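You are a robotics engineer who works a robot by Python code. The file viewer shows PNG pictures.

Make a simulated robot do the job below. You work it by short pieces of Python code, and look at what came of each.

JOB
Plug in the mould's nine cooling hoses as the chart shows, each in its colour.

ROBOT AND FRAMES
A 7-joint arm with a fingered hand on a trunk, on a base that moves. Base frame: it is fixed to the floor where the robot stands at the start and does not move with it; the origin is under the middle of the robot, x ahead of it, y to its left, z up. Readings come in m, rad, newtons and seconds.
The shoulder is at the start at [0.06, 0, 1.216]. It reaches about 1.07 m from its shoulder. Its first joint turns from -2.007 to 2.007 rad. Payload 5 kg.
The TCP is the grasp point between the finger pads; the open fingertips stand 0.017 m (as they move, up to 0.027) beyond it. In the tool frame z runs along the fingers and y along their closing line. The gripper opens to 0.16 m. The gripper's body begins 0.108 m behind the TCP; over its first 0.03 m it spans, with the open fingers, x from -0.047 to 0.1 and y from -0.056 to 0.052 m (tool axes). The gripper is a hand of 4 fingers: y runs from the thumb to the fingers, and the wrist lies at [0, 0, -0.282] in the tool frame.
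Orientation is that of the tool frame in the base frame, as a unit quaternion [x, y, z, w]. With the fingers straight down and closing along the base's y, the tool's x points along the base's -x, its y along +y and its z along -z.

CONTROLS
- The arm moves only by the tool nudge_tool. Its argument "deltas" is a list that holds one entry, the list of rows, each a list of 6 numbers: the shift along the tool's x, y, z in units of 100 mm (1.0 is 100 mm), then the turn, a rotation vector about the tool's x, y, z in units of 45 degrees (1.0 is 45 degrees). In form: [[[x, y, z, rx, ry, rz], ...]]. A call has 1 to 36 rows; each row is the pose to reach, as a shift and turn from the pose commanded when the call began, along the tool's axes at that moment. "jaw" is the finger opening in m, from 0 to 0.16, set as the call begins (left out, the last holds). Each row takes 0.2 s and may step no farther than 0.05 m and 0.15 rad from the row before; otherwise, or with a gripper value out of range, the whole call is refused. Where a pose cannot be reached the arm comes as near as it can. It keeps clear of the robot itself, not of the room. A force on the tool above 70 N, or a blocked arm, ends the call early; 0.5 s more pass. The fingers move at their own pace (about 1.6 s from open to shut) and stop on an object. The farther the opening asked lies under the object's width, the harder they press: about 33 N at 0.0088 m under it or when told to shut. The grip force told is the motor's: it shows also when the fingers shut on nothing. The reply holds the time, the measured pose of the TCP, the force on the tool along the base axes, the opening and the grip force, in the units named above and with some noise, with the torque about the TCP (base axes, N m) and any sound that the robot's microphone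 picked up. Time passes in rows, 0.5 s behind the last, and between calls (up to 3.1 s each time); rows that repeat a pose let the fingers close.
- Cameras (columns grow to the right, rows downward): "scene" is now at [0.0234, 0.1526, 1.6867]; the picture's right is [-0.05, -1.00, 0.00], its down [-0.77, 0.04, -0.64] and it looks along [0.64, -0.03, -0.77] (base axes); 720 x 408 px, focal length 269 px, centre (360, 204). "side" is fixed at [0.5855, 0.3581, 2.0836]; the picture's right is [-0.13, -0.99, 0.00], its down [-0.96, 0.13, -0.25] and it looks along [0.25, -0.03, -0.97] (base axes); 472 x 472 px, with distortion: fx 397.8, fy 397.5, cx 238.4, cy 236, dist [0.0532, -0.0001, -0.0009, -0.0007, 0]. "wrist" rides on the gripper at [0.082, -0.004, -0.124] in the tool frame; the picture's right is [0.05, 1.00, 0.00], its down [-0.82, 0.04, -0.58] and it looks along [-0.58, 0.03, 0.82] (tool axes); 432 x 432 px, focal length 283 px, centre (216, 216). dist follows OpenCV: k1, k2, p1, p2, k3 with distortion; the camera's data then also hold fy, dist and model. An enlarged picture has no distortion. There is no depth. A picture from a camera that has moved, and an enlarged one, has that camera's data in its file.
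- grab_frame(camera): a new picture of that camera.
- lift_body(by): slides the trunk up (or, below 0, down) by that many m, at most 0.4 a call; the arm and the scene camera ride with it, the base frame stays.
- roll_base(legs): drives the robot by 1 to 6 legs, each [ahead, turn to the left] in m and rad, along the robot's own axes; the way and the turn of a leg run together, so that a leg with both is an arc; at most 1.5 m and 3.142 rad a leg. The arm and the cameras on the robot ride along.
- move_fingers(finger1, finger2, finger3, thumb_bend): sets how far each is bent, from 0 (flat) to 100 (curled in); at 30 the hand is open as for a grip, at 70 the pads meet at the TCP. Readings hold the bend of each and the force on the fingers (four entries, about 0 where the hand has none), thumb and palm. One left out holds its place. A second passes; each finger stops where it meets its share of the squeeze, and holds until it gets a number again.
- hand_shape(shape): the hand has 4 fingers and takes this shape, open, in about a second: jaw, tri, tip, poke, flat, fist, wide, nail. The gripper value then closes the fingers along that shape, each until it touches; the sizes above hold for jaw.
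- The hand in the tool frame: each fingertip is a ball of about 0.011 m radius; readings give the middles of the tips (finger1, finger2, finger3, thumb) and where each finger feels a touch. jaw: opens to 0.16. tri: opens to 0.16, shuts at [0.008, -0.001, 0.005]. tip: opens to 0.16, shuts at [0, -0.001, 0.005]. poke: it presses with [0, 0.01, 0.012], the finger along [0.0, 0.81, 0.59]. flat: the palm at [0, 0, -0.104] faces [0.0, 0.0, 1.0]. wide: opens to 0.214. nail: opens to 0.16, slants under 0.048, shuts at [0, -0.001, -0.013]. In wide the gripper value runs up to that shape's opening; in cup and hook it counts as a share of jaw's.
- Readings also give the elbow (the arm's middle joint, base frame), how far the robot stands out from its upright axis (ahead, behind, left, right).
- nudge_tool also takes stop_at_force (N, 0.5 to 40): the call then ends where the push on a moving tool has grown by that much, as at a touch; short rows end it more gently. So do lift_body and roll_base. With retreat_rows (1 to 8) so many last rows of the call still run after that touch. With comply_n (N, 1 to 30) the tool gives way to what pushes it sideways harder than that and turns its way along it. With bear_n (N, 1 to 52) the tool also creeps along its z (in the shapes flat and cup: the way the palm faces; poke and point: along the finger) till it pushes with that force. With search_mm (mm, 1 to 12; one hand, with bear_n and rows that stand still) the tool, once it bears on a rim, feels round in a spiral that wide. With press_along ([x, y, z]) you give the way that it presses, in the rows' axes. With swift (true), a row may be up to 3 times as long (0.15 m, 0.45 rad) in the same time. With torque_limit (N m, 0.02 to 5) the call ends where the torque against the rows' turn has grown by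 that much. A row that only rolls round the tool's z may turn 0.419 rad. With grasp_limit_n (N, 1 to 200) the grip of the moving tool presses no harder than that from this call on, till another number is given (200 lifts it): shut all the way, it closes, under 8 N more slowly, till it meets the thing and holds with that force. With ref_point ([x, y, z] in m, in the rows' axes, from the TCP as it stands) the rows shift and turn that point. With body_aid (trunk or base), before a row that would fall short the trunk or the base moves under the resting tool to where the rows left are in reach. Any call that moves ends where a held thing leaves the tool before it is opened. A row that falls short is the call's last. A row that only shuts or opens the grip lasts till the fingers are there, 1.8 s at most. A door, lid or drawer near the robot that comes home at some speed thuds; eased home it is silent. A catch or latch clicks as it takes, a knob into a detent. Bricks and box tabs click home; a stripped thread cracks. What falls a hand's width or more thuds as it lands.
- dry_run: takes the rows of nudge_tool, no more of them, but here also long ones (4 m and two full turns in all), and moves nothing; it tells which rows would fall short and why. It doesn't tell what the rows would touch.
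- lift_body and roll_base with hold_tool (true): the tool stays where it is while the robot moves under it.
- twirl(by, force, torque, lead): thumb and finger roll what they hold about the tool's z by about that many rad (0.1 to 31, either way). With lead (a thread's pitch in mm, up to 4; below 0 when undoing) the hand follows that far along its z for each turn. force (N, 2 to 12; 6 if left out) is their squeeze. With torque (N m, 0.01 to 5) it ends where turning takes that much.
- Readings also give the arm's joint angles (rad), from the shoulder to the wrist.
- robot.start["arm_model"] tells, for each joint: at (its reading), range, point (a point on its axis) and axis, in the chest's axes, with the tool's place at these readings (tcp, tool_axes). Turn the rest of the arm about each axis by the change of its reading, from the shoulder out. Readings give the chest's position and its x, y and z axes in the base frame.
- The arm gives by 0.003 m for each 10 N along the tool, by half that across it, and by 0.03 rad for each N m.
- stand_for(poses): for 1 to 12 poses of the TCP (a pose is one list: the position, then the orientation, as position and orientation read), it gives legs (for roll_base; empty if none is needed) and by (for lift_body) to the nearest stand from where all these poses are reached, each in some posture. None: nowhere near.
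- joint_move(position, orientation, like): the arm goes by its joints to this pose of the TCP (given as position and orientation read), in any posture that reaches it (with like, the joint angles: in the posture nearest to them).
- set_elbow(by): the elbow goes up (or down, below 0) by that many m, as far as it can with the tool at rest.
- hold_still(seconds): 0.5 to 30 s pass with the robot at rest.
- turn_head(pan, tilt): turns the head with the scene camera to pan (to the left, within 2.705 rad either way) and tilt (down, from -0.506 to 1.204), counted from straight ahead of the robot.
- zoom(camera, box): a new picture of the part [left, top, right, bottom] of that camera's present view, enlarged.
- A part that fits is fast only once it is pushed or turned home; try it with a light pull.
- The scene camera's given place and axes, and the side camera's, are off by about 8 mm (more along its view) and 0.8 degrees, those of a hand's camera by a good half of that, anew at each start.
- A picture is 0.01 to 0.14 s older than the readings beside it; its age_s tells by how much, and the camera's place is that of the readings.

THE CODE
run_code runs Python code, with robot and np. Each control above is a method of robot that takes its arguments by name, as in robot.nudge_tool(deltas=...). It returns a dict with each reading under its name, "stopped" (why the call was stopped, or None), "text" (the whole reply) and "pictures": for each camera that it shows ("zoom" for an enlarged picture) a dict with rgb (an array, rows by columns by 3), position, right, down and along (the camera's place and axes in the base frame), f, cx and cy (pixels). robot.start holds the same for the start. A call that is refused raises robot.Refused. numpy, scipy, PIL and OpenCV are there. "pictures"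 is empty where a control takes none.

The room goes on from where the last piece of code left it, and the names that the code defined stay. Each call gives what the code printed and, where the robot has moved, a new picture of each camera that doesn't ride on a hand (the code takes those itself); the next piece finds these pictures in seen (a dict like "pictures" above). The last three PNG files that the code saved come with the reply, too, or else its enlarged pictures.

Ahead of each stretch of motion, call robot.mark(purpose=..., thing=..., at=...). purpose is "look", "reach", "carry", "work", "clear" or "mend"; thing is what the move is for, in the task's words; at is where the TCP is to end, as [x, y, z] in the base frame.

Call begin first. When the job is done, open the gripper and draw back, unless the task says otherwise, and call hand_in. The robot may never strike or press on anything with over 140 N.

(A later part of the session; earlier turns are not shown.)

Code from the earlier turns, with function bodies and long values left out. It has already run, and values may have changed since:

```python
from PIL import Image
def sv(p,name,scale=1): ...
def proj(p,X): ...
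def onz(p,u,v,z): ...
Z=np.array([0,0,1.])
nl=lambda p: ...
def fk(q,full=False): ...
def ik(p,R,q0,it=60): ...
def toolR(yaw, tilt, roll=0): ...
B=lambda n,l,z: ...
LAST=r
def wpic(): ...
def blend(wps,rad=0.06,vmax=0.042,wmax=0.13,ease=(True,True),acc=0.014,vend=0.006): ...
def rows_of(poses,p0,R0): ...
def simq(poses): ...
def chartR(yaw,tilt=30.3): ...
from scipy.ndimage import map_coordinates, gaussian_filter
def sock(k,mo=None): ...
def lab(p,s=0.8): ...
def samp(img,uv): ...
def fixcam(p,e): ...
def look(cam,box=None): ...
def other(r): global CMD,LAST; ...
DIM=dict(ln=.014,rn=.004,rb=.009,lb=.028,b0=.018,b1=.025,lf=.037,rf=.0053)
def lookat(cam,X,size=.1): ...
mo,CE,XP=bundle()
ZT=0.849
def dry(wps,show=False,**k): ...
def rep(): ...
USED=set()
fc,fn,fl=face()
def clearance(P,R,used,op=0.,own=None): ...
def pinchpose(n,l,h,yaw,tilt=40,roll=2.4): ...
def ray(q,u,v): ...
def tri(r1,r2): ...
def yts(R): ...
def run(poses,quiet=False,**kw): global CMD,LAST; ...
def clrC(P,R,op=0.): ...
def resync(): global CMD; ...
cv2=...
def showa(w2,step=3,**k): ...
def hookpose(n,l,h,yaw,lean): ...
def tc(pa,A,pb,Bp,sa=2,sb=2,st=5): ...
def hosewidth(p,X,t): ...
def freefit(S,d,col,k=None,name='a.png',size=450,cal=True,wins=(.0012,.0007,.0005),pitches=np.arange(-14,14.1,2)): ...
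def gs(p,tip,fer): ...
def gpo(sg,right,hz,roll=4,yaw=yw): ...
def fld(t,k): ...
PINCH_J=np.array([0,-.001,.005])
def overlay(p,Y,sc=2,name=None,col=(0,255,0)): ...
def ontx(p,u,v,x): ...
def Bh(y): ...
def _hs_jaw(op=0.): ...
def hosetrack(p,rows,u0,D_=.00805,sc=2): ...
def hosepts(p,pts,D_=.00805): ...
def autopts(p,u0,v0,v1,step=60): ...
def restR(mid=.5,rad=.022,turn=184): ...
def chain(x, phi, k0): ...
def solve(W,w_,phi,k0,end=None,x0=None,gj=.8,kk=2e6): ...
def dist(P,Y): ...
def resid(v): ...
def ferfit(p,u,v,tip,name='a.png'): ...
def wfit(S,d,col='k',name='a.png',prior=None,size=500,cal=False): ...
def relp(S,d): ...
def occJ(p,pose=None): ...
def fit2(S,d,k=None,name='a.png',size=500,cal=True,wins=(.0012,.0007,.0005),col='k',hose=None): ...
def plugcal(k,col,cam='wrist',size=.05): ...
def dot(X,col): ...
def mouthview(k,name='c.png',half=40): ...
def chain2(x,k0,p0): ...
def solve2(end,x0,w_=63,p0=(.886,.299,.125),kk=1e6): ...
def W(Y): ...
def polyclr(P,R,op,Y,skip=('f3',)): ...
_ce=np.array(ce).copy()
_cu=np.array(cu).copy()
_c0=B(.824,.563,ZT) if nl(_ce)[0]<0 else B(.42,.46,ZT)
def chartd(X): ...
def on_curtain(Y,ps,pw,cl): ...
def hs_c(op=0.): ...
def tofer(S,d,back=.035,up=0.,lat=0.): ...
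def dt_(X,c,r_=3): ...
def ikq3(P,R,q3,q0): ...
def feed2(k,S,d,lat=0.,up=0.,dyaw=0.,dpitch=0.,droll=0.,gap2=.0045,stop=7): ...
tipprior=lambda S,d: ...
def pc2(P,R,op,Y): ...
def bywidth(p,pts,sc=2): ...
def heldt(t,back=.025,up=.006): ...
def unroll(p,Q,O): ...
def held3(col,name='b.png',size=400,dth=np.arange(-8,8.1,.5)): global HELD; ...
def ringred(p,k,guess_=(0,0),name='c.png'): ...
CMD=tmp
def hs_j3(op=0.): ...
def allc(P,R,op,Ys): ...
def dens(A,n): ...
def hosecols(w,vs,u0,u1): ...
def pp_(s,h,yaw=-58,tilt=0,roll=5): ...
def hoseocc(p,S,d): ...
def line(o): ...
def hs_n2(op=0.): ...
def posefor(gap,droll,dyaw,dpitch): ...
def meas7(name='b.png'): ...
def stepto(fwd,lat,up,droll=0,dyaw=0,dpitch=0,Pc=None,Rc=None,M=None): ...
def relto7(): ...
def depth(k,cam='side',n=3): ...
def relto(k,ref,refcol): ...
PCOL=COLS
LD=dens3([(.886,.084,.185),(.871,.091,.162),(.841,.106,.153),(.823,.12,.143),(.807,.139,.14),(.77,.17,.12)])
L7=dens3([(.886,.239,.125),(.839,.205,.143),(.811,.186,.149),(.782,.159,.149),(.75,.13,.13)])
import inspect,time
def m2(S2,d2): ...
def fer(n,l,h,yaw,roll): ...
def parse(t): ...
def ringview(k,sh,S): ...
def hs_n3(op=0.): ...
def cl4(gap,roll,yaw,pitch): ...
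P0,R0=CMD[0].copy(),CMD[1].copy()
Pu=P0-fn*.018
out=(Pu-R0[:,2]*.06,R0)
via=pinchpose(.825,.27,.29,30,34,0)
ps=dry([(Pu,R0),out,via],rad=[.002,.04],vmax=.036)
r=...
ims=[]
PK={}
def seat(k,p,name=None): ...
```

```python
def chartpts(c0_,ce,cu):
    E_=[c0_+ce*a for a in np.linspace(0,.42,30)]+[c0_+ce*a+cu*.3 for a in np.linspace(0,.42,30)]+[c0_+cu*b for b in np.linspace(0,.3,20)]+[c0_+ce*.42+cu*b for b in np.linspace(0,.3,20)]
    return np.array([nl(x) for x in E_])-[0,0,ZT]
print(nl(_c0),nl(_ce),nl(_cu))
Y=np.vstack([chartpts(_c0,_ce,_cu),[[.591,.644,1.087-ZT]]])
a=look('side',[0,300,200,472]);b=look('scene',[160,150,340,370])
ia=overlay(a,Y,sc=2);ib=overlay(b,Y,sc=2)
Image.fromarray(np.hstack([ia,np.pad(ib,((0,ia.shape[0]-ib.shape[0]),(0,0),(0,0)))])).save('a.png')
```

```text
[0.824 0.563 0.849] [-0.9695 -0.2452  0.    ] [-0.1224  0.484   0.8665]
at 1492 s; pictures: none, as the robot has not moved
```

View /workdir/runs/start0/a.png

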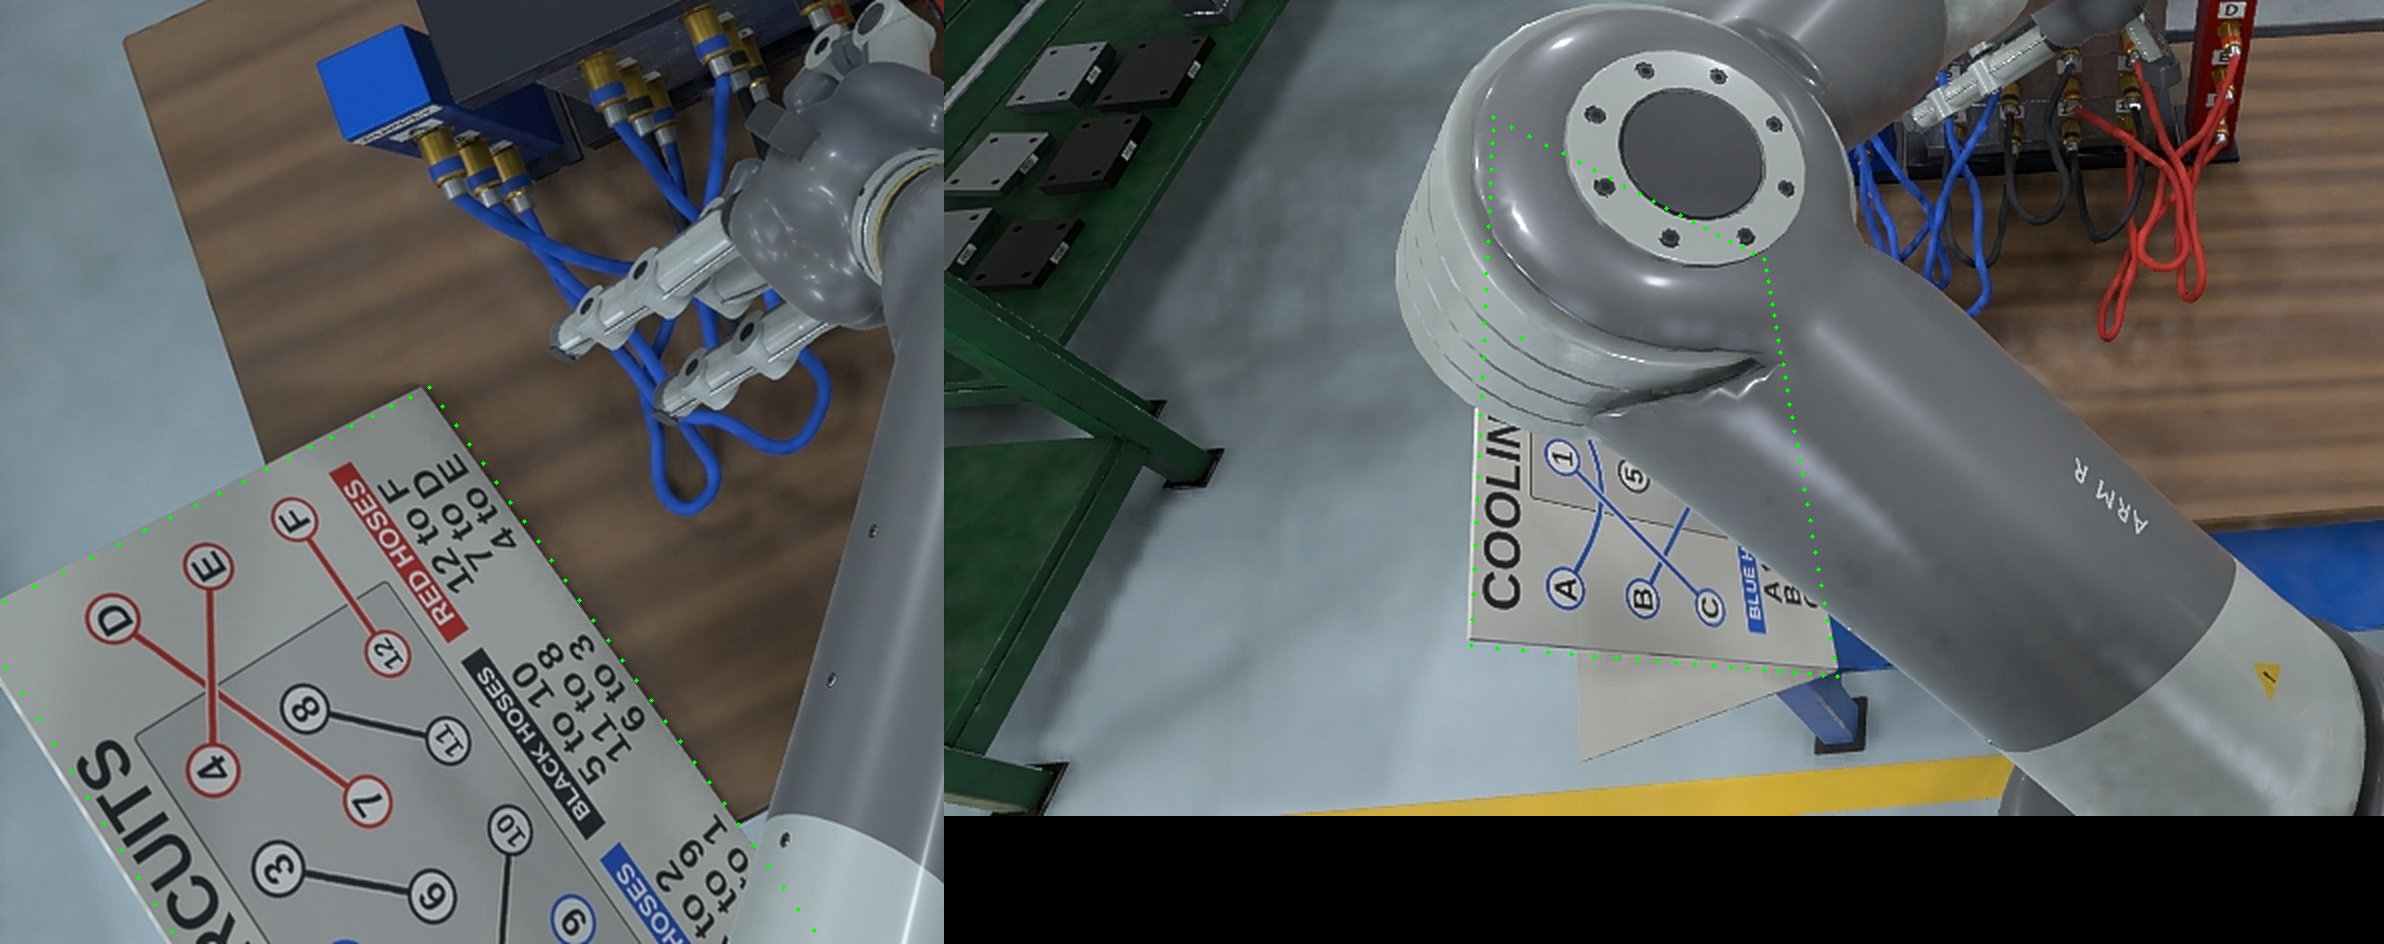

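```python
Gc=B(.591,.644,1.087);Rgc=chartR(105,29)
pre=(B(.585,.668,1.15),chartR(105,23))
def simfrom(q,poses):
    c=np.array(LAST['chest position']);Rc=np.array(LAST['chest axes']).T;out=[]
    for p,R in poses:
        q,e=ik(Rc.T@(p-c),Rc.T@R,q);out.append(np.r_[q,e])
    return np.array(out)
carry=[(Gc,Rgc),(Gc+Z*.09,Rgc),(B(.56,.57,1.20),chartR(62,28)),(B(.56,.42,1.19),chartR(15,28)),(B(.575,.364,1.09),chartR(2.7,28)),(B(.745,.364,1.089),chartR(2.7,28))]
for mid in [None,(B(.72,.40,1.20),toolR(20,20,-10)),(B(.72,.40,1.20),toolR(20,0,-10)),(B(.72,.40,1.20),toolR(20,-15,-10)),(B(.70,.35,1.15),toolR(0,35,-25)),(B(.70,.35,1.15),toolR(-10,50,-25))]:
    wps=([mid] if mid else [])+[(pre[0]+Z*.03,pre[1]),pre,(Gc,Rgc)]
    ps=blend([tuple(CMD)]+wps);Q=simq(ps)
    Q2=simfrom(Q[-1][:7],blend(carry))
    print(Q[-1].round(2),np.abs(np.diff(Q[:,:7],axis=0)).max().round(2),Q[:,7].max().round(3),'->',Q2[-1].round(2),Q2[:,7].max().round(3))
```

```text
[-1.58  1.24 -1.29  0.95 -1.72 -2.15  2.69  0.  ] 0.29 0.0 -> [-0.84  1.01 -0.97  1.16 -1.57 -2.28  3.    0.26] 0.258
[-1.58  1.25 -1.31  0.95 -1.69 -2.17  2.68  0.  ] 0.26 0.0 -> [-0.84  1.01 -0.97  1.16 -1.57 -2.28  3.    0.26] 0.258
[-1.58  1.25 -1.29  0.95 -1.72 -2.16  2.69  0.  ] 0.23 0.0 -> [-0.84  1.01 -0.97  1.16 -1.57 -2.28  3.    0.26] 0.258
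[-1.57  1.23 -1.26  0.95 -1.75 -2.14  2.69  0.  ] 0.21 0.0 -> [-0.84  1.01 -0.97  1.16 -1.57 -2.28  3.    0.26] 0.258
[-1.58  1.26 -1.33  0.95 -1.68 -2.17  2.68  0.  ] 0.23 0.0 -> [-0.84  1.01 -0.97  1.16 -1.57 -2.28  3.    0.26] 0.258
[-1.58  1.26 -1.33  0.95 -1.67 -2.17  2.68  0.  ] 0.25 0.002 -> [-0.84  1.01 -0.97  1.16 -1.57 -2.28  3.    0.26] 0.258
at 1492 s; pictures: none, as the robot has not moved
```

```python
FL=np.diag([-1.,-1,1])
def chartR2(yaw,tilt): return chartR(yaw,tilt)@FL
Rgc=chartR2(105,29);pre=(B(.585,.668,1.15),chartR2(105,23))
print(yts(Rgc),yts(chartR2(2.7,28)))
mid=(B(.70,.48,1.19),toolR(115,5,10))
wps=[mid,(pre[0]+Z*.03,pre[1]),pre,(Gc,Rgc)]
ps=blend([tuple(CMD)]+wps);Q=simq(ps)
c=np.array(LAST['chest position']);Rc=np.array(LAST['chest axes']).T
for (P,R),q in list(zip(ps,Q))[::2]+[(ps[-1],Q[-1])]:
    pts=c+fk(q[:7],True)[2]@Rc.T;print(nl(P).round(3),q.round(2),'elbow',nl(pts[3]).round(2),'wrist',nl(pts[5]).round(2),clrC(P,R)['chart'])
carry=[(Gc,Rgc),(Gc+Z*.09,Rgc),(B(.56,.57,1.20),chartR2(62,28)),(B(.56,.42,1.19),chartR2(15,28)),(B(.575,.364,1.09),chartR2(2.7,28)),(B(.745,.364,1.089),chartR2(2.7,28))]
ps2=blend(carry);Q2=simfrom(Q[-1][:7],ps2)
for (P,R),q in list(zip(ps2,Q2))[::2]+[(ps2[-1],Q2[-1])]:
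    pts=c+fk(q[:7],True)[2]@Rc.T;print(nl(P).round(3),q.round(2),'elbow',nl(pts[3]).round(2),'wrist',nl(pts[5]).round(2))
```

```text
(np.float64(-165.0), np.float64(0.0), np.float64(25.7)) (np.float64(92.7), np.float64(0.0), np.float64(24.7))
[0.826 0.281 1.133] [-1.18  0.88 -1.5   1.95 -1.19 -1.41  0.52  0.  ] elbow [0.38 0.4  1.46] wrist [0.7  0.19 1.37] (274, 'f1')
[0.809 0.308 1.14 ] [-1.2   0.87 -1.5   1.89 -1.27 -1.5   0.49  0.  ] elbow [0.38 0.4  1.46] wrist [0.71 0.21 1.39] (258, 'f3')
[0.788 0.341 1.15 ] [-1.21  0.86 -1.48  1.79 -1.35 -1.62  0.46  0.  ] elbow [0.37 0.4  1.47] wrist [0.73 0.24 1.41] (239, 'f3')
[0.767 0.374 1.159] [-1.23  0.85 -1.45  1.69 -1.42 -1.73  0.43  0.  ] elbow [0.37 0.4  1.47] wrist [0.74 0.29 1.43] (227, 'f3')
[0.746 0.407 1.169] [-1.24  0.85 -1.4   1.57 -1.48 -1.85  0.42  0.  ] elbow [0.36 0.4  1.47] wrist [0.75 0.34 1.44] (220, 'f3')
[0.725 0.441 1.179] [-1.24  0.85 -1.34  1.43 -1.53 -1.98  0.41  0.  ] elbow [0.36 0.4  1.46] wrist [0.76 0.4  1.46] (216, 'f3')
[0.704 0.474 1.187] [-1.24  0.87 -1.26  1.29 -1.56 -2.1   0.4   0.  ] elbow [0.36 0.41 1.46] wrist [0.75 0.47 1.46] (201, 'thd')
[0.683 0.507 1.189] [-1.27  0.9  -1.21  1.19 -1.59 -2.18  0.33  0.  ] elbow [0.36 0.42 1.45] wrist [0.74 0.53 1.46] (158, 'thd')
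[0.663 0.541 1.187] [-1.32  0.93 -1.19  1.11 -1.62 -2.23  0.22  0.  ] elbow [0.35 0.43 1.43] wrist [0.71 0.59 1.46] (117, 'thd')
[0.642 0.575 1.185] [-1.36  0.96 -1.17  1.02 -1.64 -2.26  0.11  0.  ] elbow [0.33 0.45 1.42] wrist [0.67 0.64 1.46] (85, 'thd')
[0.621 0.608 1.183] [-1.41  1.   -1.15  0.93 -1.67 -2.3  -0.01  0.  ] elbow [0.32 0.46 1.41] wrist [0.64 0.7  1.45] (67, 'th')
[0.601 0.642 1.181] [-1.44  1.04 -1.13  0.84 -1.7  -2.32 -0.15  0.  ] elbow [0.31 0.47 1.4 ] wrist [0.59 0.74 1.44] (63, 'th')
[0.585 0.668 1.161] [-1.5   1.09 -1.15  0.82 -1.74 -2.27 -0.31  0.  ] elbow [0.29 0.48 1.38] wrist [0.56 0.77 1.42] (51, 'th')
[0.59  0.649 1.099] [-1.56  1.19 -1.2   0.94 -1.8  -2.14 -0.43  0.  ] elbow [0.27 0.5  1.35] wrist [0.56 0.78 1.35] (0, 'th')
[0.591 0.644 1.087] [-1.56  1.21 -1.21  0.96 -1.81 -2.12 -0.45  0.  ] elbow [0.27 0.5  1.34] wrist [0.56 0.78 1.33] (1, 'f2')
[0.591 0.644 1.099] [-1.56  1.19 -1.21  0.94 -1.81 -2.14 -0.43  0.  ] elbow [0.27 0.5  1.35] wrist [0.56 0.78 1.35]
[0.59  0.642 1.158] [-1.51  1.12 -1.17  0.85 -1.78 -2.31 -0.3   0.  ] elbow [0.29 0.49 1.37] wrist [0.56 0.77 1.4 ]
[0.582 0.624 1.183] [-1.47  1.06 -1.11  0.84 -1.71 -2.46 -0.02  0.  ] elbow [0.3  0.48 1.39] wrist [0.57 0.76 1.43]
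[0.572 0.599 1.191] [-1.44  1.   -1.06  0.91 -1.64 -2.54  0.25  0.  ] elbow [0.31 0.46 1.41] wrist [0.6  0.73 1.44]
[0.563 0.572 1.198] [-1.44  0.93 -1.05  1.02 -1.6  -2.56  0.45  0.  ] elbow [0.31 0.45 1.43] wrist [0.62 0.69 1.45]
[0.56  0.531 1.197] [-1.45  0.87 -1.1   1.19 -1.6  -2.51  0.54  0.  ] elbow [0.3  0.44 1.45] wrist [0.65 0.63 1.45]
[0.56  0.485 1.194] [-1.46  0.82 -1.18  1.37 -1.61 -2.44  0.6   0.  ] elbow [0.3  0.42 1.47] wrist [0.67 0.56 1.44]
[0.56  0.439 1.189] [-1.46  0.78 -1.26  1.53 -1.62 -2.37  0.64  0.  ] elbow [0.3  0.41 1.48] wrist [0.68 0.49 1.44]
[0.566 0.397 1.149] [-1.43  0.83 -1.33  1.68 -1.62 -2.25  0.56  0.  ] elbow [0.31 0.42 1.47] wrist [0.7  0.42 1.4 ]
[0.596 0.368 1.097] [-1.31  0.92 -1.3   1.71 -1.58 -2.17  0.48  0.  ] elbow [0.35 0.43 1.44] wrist [0.73 0.38 1.35]
[0.669 0.364 1.089] [-1.09  0.98 -1.18  1.46 -1.53 -2.24  0.57  0.  ] elbow [0.42 0.41 1.42] wrist [0.8  0.37 1.34]
[0.733 0.364 1.089] [-0.88  1.04 -1.05  1.19 -1.47 -2.34  0.73  0.  ] elbow [0.47 0.38 1.39] wrist [0.86 0.37 1.34]
[0.745 0.364 1.089] [-0.84  1.05 -1.02  1.12 -1.46 -2.37  0.76  0.  ] elbow [0.49 0.37 1.39] wrist [0.88 0.37 1.34]
at 1492 s; pictures: none, as the robot has not moved
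```

```python
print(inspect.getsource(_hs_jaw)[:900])
hand_spheres=_hs_jaw
print([(round(float(x[0])*1e3),str(x[1])) for x in clearance(CMD[0],CMD[1],USED,.16)[:3]])
wps=[mid,(pre[0]+Z*.025,pre[1]),pre]
ps=dry(wps,vmax=.04,wmax=.135)
print(len(ps),[min(round(float(x[0])*1e3) for x in clearance(P,R,USED,.12)) for P,R in ps[:8]])
sub=[ps[int(i)] for i in np.linspace(0,len(ps)-1,14)]+blend([pre,(Gc,Rgc)])[::2]+ps2[::2]
print(len(sub),robot.dry_run(deltas=[rows_of(sub[:36],*CMD)])['text'].split('\nfingertips')[0])
```

```text
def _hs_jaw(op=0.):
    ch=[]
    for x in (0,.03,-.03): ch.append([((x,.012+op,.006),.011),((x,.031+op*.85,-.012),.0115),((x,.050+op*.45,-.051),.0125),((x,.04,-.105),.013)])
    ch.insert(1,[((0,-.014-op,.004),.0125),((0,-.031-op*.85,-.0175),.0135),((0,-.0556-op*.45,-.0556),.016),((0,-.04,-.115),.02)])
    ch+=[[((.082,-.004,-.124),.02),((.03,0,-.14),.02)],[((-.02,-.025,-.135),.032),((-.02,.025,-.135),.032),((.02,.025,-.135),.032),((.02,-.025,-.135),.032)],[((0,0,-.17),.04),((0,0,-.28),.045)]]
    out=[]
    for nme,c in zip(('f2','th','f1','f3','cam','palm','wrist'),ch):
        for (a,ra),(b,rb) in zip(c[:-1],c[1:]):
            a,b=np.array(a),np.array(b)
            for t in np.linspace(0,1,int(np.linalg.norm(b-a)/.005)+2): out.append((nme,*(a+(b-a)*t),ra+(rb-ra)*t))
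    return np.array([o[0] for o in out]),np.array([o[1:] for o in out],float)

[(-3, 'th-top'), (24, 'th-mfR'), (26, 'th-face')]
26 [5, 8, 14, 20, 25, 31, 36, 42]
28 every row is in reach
at 1492 s; pictures: scene, side
```

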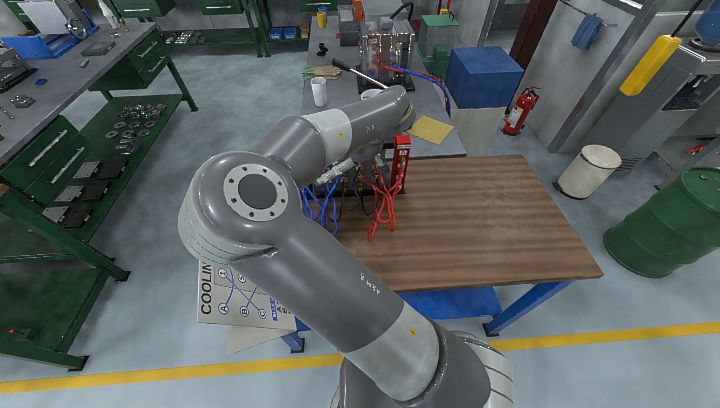

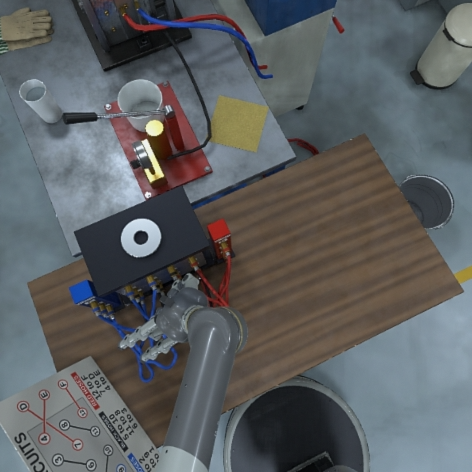

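```python
cc=[(round(float(x[0])*1e3),str(x[1])) for x in clearance(CMD[0],CMD[1],USED,.08)[:3]];print(cc)
assert cc[0][0]>8
robot.mark(purpose='reach',thing='the chart, to put it back',at=Gc.tolist())
r=other(robot.hand_shape(shape='jaw'));PINCH=PINCH_J
r=run(ps,jaw=.07,grasp_limit_n=200);rep()
w=look('wrist');Y=chartpts(_c0,_ce,_cu)
Y=np.array([y for y in Y if (B(y[0],y[1],ZT+y[2])-np.array(w['position']))@np.array(w['along'])>.02])
ia=overlay(w,Y,sc=2)
pz=lookat('side',B(.76,.28,ZT+.05),.42);pb=lookat('scene',B(.76,.28,ZT+.05),.40)
Image.fromarray(ia).save('a.png')
Image.fromarray(np.hstack([cv2.resize(pz['rgb'],(944,944)),np.pad(cv2.resize(pb['rgb'],(1440,816)),((0,128),(0,0),(0,0)))])).save('b.png')
```

```text
[(23, 'th-top'), (45, 'th-face'), (71, 'th-4')]
t 1499.1 nl [0.5838 0.6695 1.1456] err [-1.2492  1.4777 -4.4   ] F [-0.   0.5 -1. ] T [-0.03 -0.02  0.  ] gap 0.0692 grip 0.0 q [-1.51  1.1  -1.14  0.85 -1.78 -2.22 -0.34]  
 pinch z 1.1405 ff [0.1, 0.0, 0.1, 0.0, 0.0, 0.0] touch None tips [[29.4, 45.1, 7.1], [0.2, 45.4, 6.2], [-29.2, 44.9, 5.9], [-0.1, -46.5, 4.0]]
at 1499 s; pictures: scene, side, a.png
```

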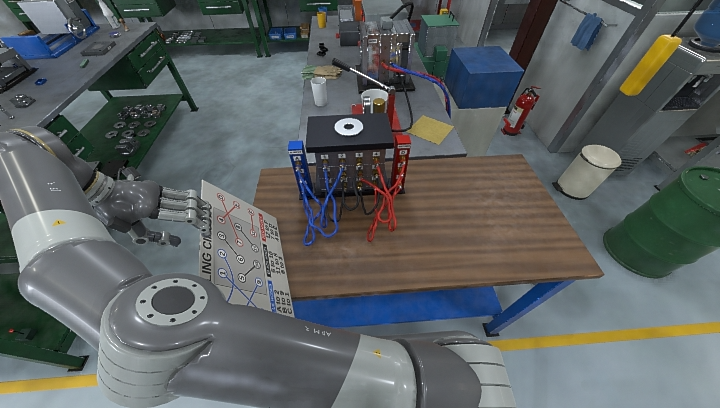

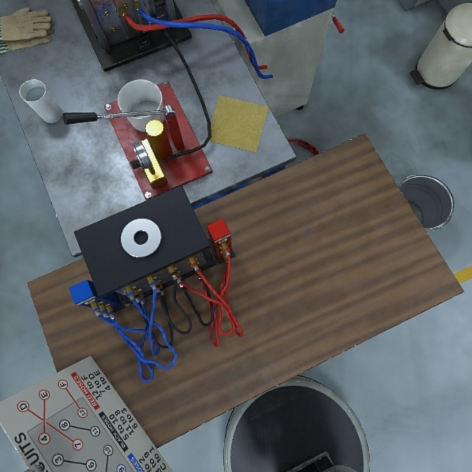

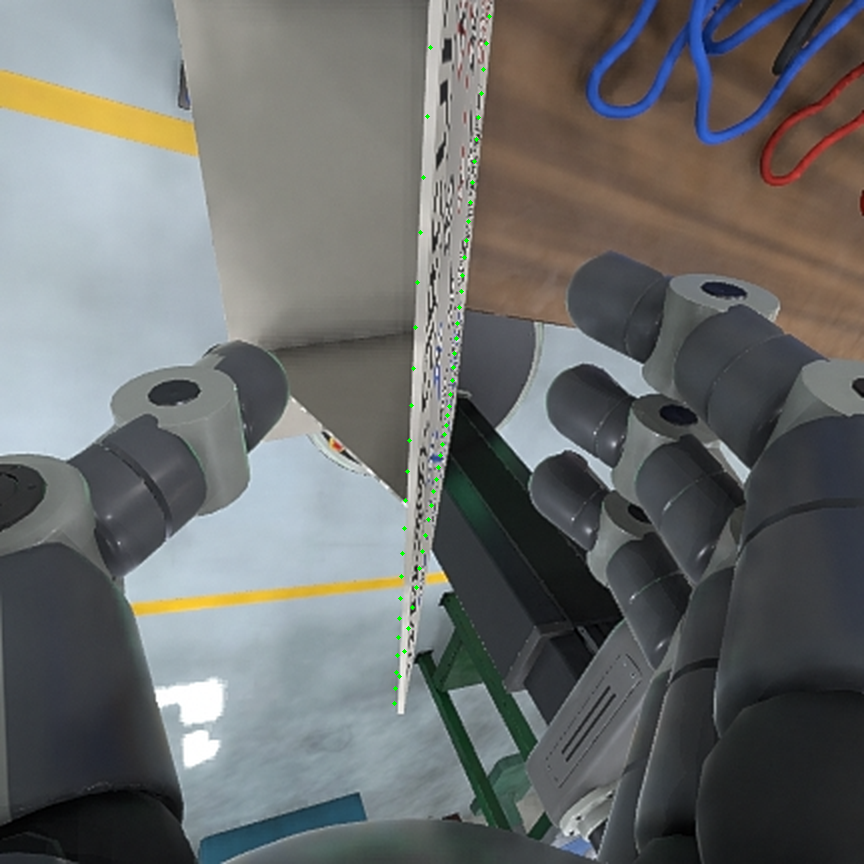

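View /workdir/runs/start0/b.png

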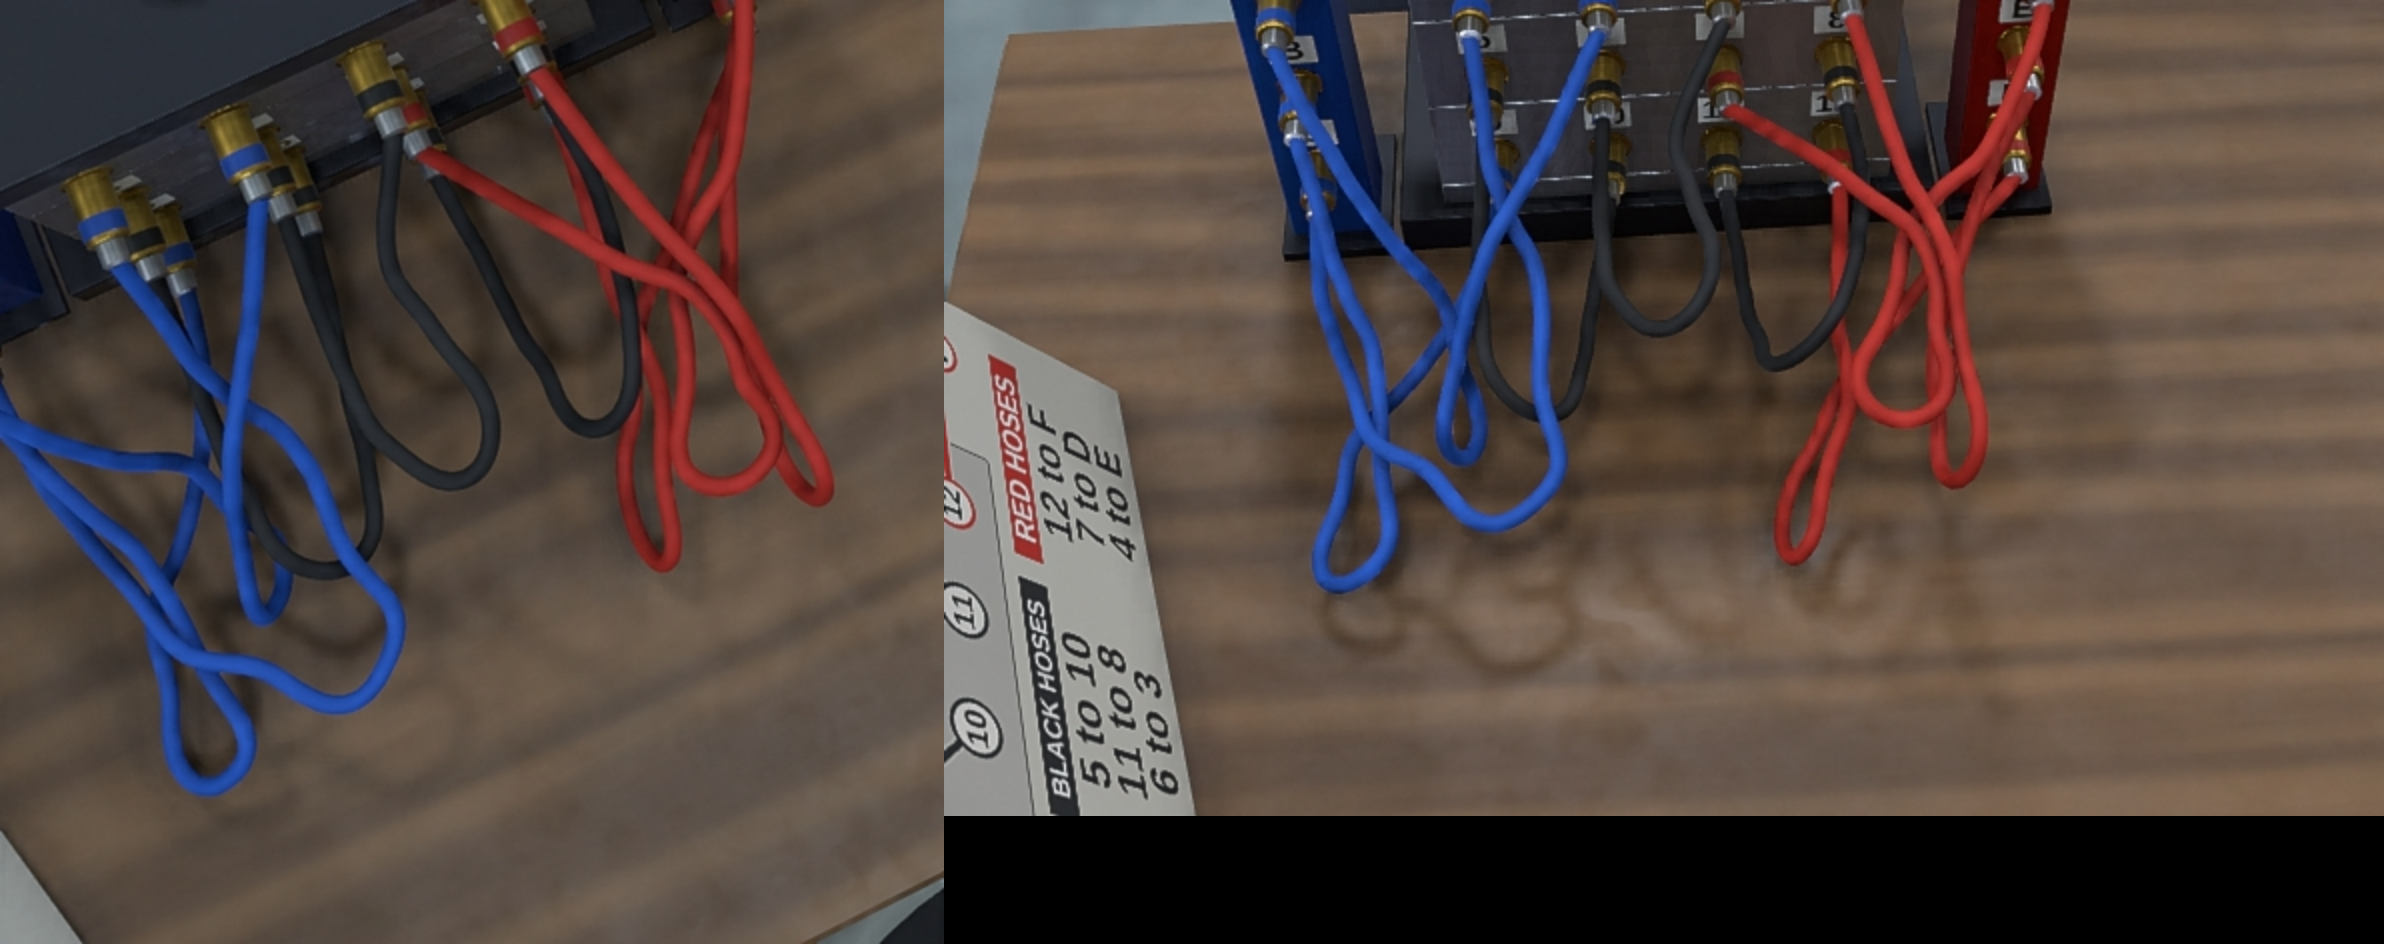

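```python
s0=robot.start['pictures']
print(s0.keys())
ims=[cv2.resize(s0['side']['rgb'][220:472,0:252],(756,756),interpolation=cv2.INTER_CUBIC),cv2.resize(s0['scene']['rgb'][80:290,230:440],(756,756),interpolation=cv2.INTER_CUBIC),cv2.resize(look('wrist',[60,100,260,300])['rgb'],(756,756))]
Image.fromarray(np.hstack(ims)).save('c.png')
```

```text
dict_keys(['scene', 'wrist', 'side'])
at 1499 s; pictures: none, as the robot has not moved
```

View /workdir/runs/start0/c.png

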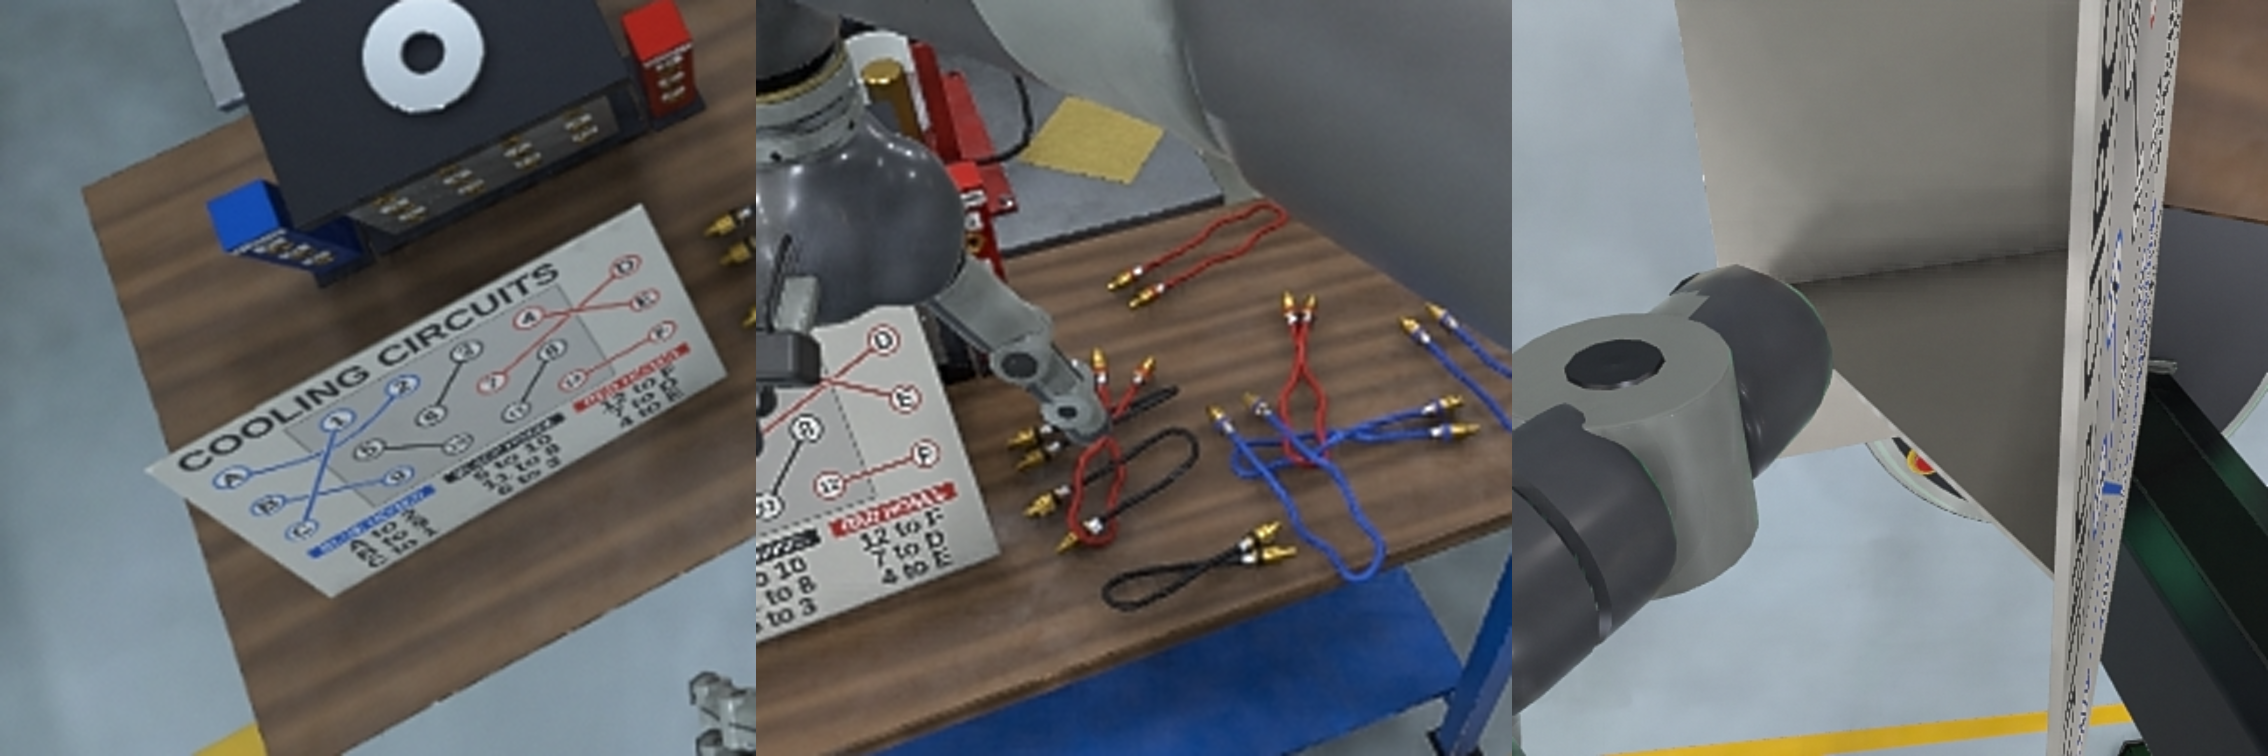

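```python
w=look('wrist')
def cc_(X): v=X-_c0;nb=np.cross(Z,_ce);nb=nb*np.sign(nb@_cu);return np.array([v@_ce,v@nb,v[2]]).round(4)
for name,uv in (('rib base a',(275,348)),('rib base b',(415,332)),('foot end a',(265,440)),('foot end b',(312,433)),('foot rear a',(175,5)),('foot rear b',(228,338))):
    print(name,cc_(onz(w,uv[0]/2-.25,uv[1]/2-.25,ZT+.004)))
# rib slanted edge on plane a=const
a_r=cc_(onz(w,345/2,340/2,ZT+.004))[0]
for uv in ((290,398),(350,450),(405,500)):
    o,dv=ray(w,uv[0]/2-.25,uv[1]/2-.25);t=(a_r-(o-_c0)@_ce)/(dv@_ce);print('rib edge',cc_(o+dv*t))
s0s=fixcam(s0['side'],CE['side'])
for nm_,(u,v),z in (('bl',(332,597),.002),('br',(726,376),.002),('tl',(143,468),.26),('tr',(641,203),.26)):
    print(nm_,nl(onz(s0s,u/3-.33,220+v/3-.33,ZT+z)))
now=look('side');sv(look('side',[0,340,132,472]),'a.png',2)
# loop front ends: (side px in 944 picture, scene px in 1440 picture)
ends={'C-1':((207,790),(1340,585)),'B-9':((335,708),(1495,524)),'A-2':((262,620),(1462,458)),'5-10':((325,572),(1555,413)),'6-3':((450,483),(1660,329)),'11-8':((592,431),(1778,364)),'12-F':((662,566),(1796,557)),'D-7':((722,488),(1902,419)),'E-4':((820,498),(1957,481))}
for k,(a,b) in ends.items():
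    X,e=tri(ray(pz,a[0]/2-.25,a[1]/2-.25),ray(pb,(b[0]-944)/2-.25,b[1]/2-.25));print(k,(nl(X)-[0,0,ZT]).round(3),round(e,4))
```

```text
rib base a [0.3344 0.1581 0.004 ]
rib base b [0.3349 0.0415 0.004 ]
foot end a [0.419  0.1741 0.004 ]
foot end b [0.4203 0.134  0.004 ]
foot rear a [0.1246 0.1923 0.004 ]
foot rear b [0.3218 0.1912 0.004 ]
rib edge [0.3351 0.1616 0.0781]
rib edge [0.3351 0.1396 0.1462]
rib edge [0.3351 0.124  0.1984]
bl [0.6375 0.5809 0.851 ]
br [0.6585 0.1543 0.851 ]
tl [0.7942 0.5908 1.109 ]
tr [0.814  0.1581 1.109 ]
C-1 [0.688 0.44  0.025] 0.0026
B-9 [0.695 0.366 0.061] 0.0089
A-2 [0.743 0.384 0.047] 0.0088
5-10 [0.746 0.341 0.075] 0.0185
6-3 [0.755 0.281 0.12 ] 0.0021
11-8 [0.752 0.223 0.091] 0.0038
12-F [0.688 0.222 0.021] 0.0001
D-7 [0.704 0.177 0.108] 0.0072
E-4 [0.684 0.147 0.082] 0.0045
at 1499 s; pictures: a.png
```

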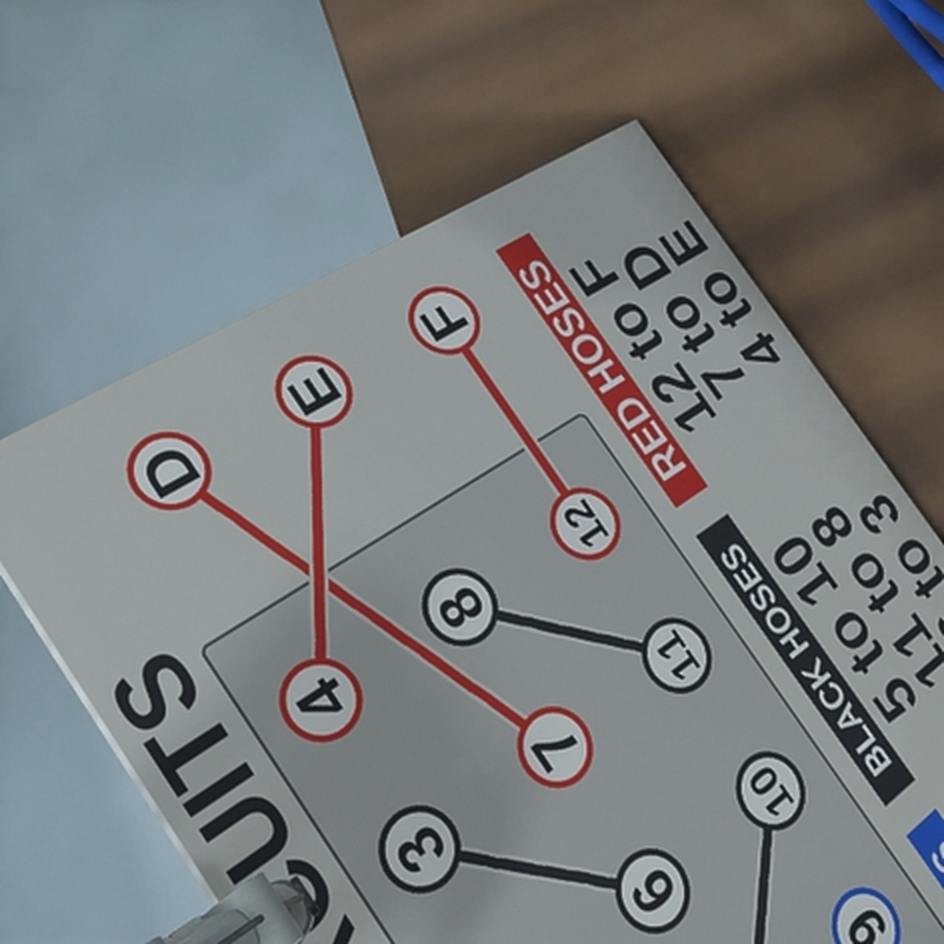

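```python
resync()
Rgc=chartR2(105,29.5);nb=np.cross(Z,_ce);nb=nb*np.sign(nb@_cu)
print(cc_(Gc), ((Gc-_c0)@np.cross(_ce,_cu))*1e3,(Gc-_c0)@_cu)
# board's top edge as the hand camera sees it
w=look('wrist');nrm=np.cross(_ce,_cu)
for uv in ((437,30),(423,250),(413,450),(402,690)):
    o,dv=ray(w,uv[0]/2-.25,uv[1]/2-.25);t=(.30-(o-_c0)@_cu)/(dv@_cu);X=o+dv*t;print(round((X-_c0)@_ce,3),round((X-_c0)@nrm*1e3,1))
print(nl(nrm))
```

```text
resync [-1.8  2.8 -4.5] [-0.15 -0.06 -0.09]
[0.206  0.1356 0.238 ] -1.2909962170881732 0.2739400827151604
0.127 -1.4
0.179 -1.1
0.25 -1.8
0.406 -3.7
[-0.2124  0.84   -0.4993]
at 1499 s; pictures: none, as the robot has not moved
```

```python
Gc2=Gc-_cu*.002
r=run(dry([(Gc2,Rgc)],vmax=.022),jaw=.04)
r=run([tuple(CMD)]*2,jaw=0.0,grasp_limit_n=200);rep()
print(nl(np.array(r['force'])).round(1),nl(np.array(r['wrist_torque'])).round(2))
sv(wpic(),'a.png',2)
```

```text
t 1500.3 nl [0.593  0.6416 1.0865] err [ 1.7307 -1.4712  1.2329] F [0.5 0.3 0.7] T [-0.02 -0.02 -0.01] gap 0.038 grip 0.1 q [-1.57  1.21 -1.23  0.97 -1.81 -2.11 -0.47]  
t 1502.4 nl [0.5941 0.6415 1.0858] err [ 2.8695 -1.5258  0.5329] F [-0.6  0.2 -0.3] T [-0.08 -0.1  -0.08] gap 0.0 grip 33.4 q [-1.57  1.22 -1.23  0.97 -1.81 -2.11 -0.46]  
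 pinch z 1.0802 ff [11.4, 9.4, 8.6, 0.0, 30.2, 0.0] touch [[0.0304, 0.0005, 0.0068], [-0.001, 0.0004, 0.0072], [-0.0296, 0.0012, 0.0053], [0.001, -0.002, 0.0035]] tips [[30.6, 9.7, 6.4], [0.1, 9.4, 6.1], [-30.1, 8.8, 4.8], [0.9, -10.4, 2.6]]
[-0.6  0.2 -0.3] [-0.08 -0.1  -0.08]
at 1502 s; pictures: scene, side, a.png
```

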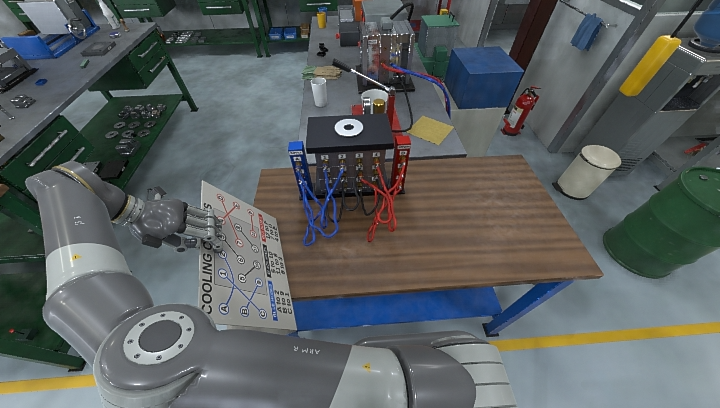

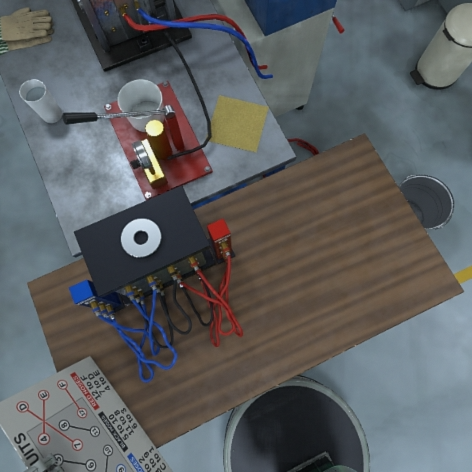

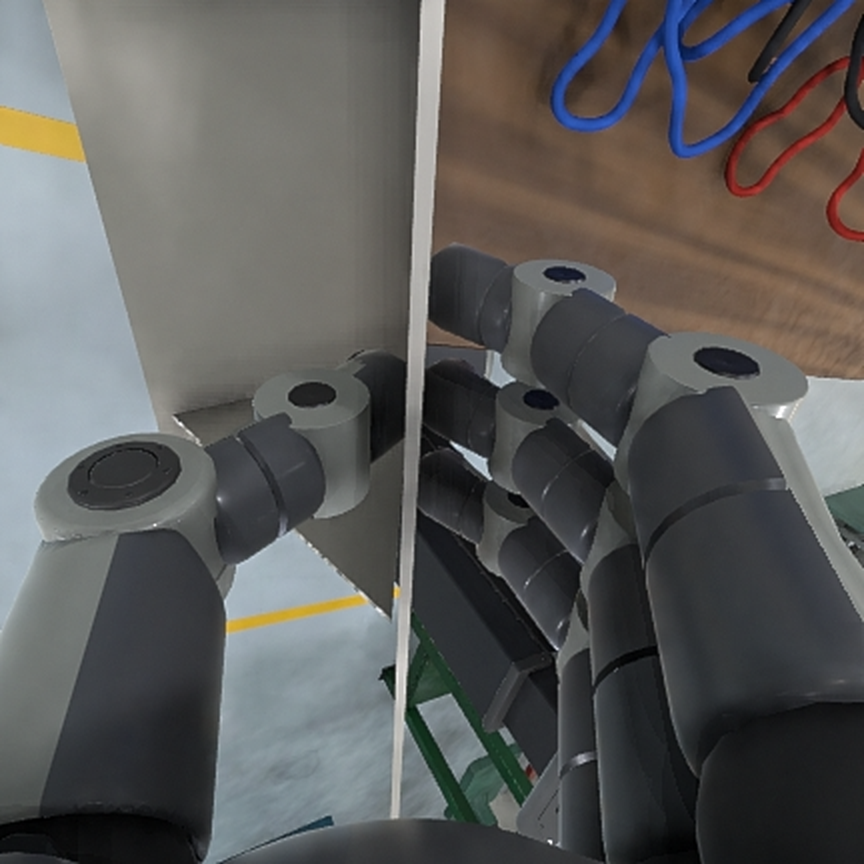

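```python
Gf=B(.748,.364,1.087)
robot.mark(purpose='carry',thing='the chart, back to its place',at=Gf.tolist())
r=run(dry([(CMD[0]+Z*.03,chartR2(105,33))],vmax=.012));rep()
w=look('wrist');sv(w,'a.png',2)
a=look('side',[0,300,200,472]);sv(a,'b.png',2)
```

```text
t 1504.2 nl [0.5897 0.6404 1.1163] err [-1.5812 -2.6032  1.0329] F [-0.5 -0.6 -2.7] T [ 0.06 -0.04  0.  ] gap 0.0 grip 33.4 q [-1.54  1.19 -1.2   0.88 -1.81 -2.24 -0.36]  
 pinch z 1.1118 ff [10.2, 9.8, 9.5, 0.1, 30.6, 0.0] touch [[0.0302, 0.0001, 0.0042], [-0.0001, 0.0006, 0.003], [-0.031, 0.0023, 0.0036], [0.0001, -0.002, 0.0048]] tips [[29.3, 8.7, 6.4], [0.1, 9.4, 6.1], [-29.4, 10.3, 5.7], [0.9, -10.4, 2.6]]
at 1504 s; pictures: scene, side, a.png, b.png
```

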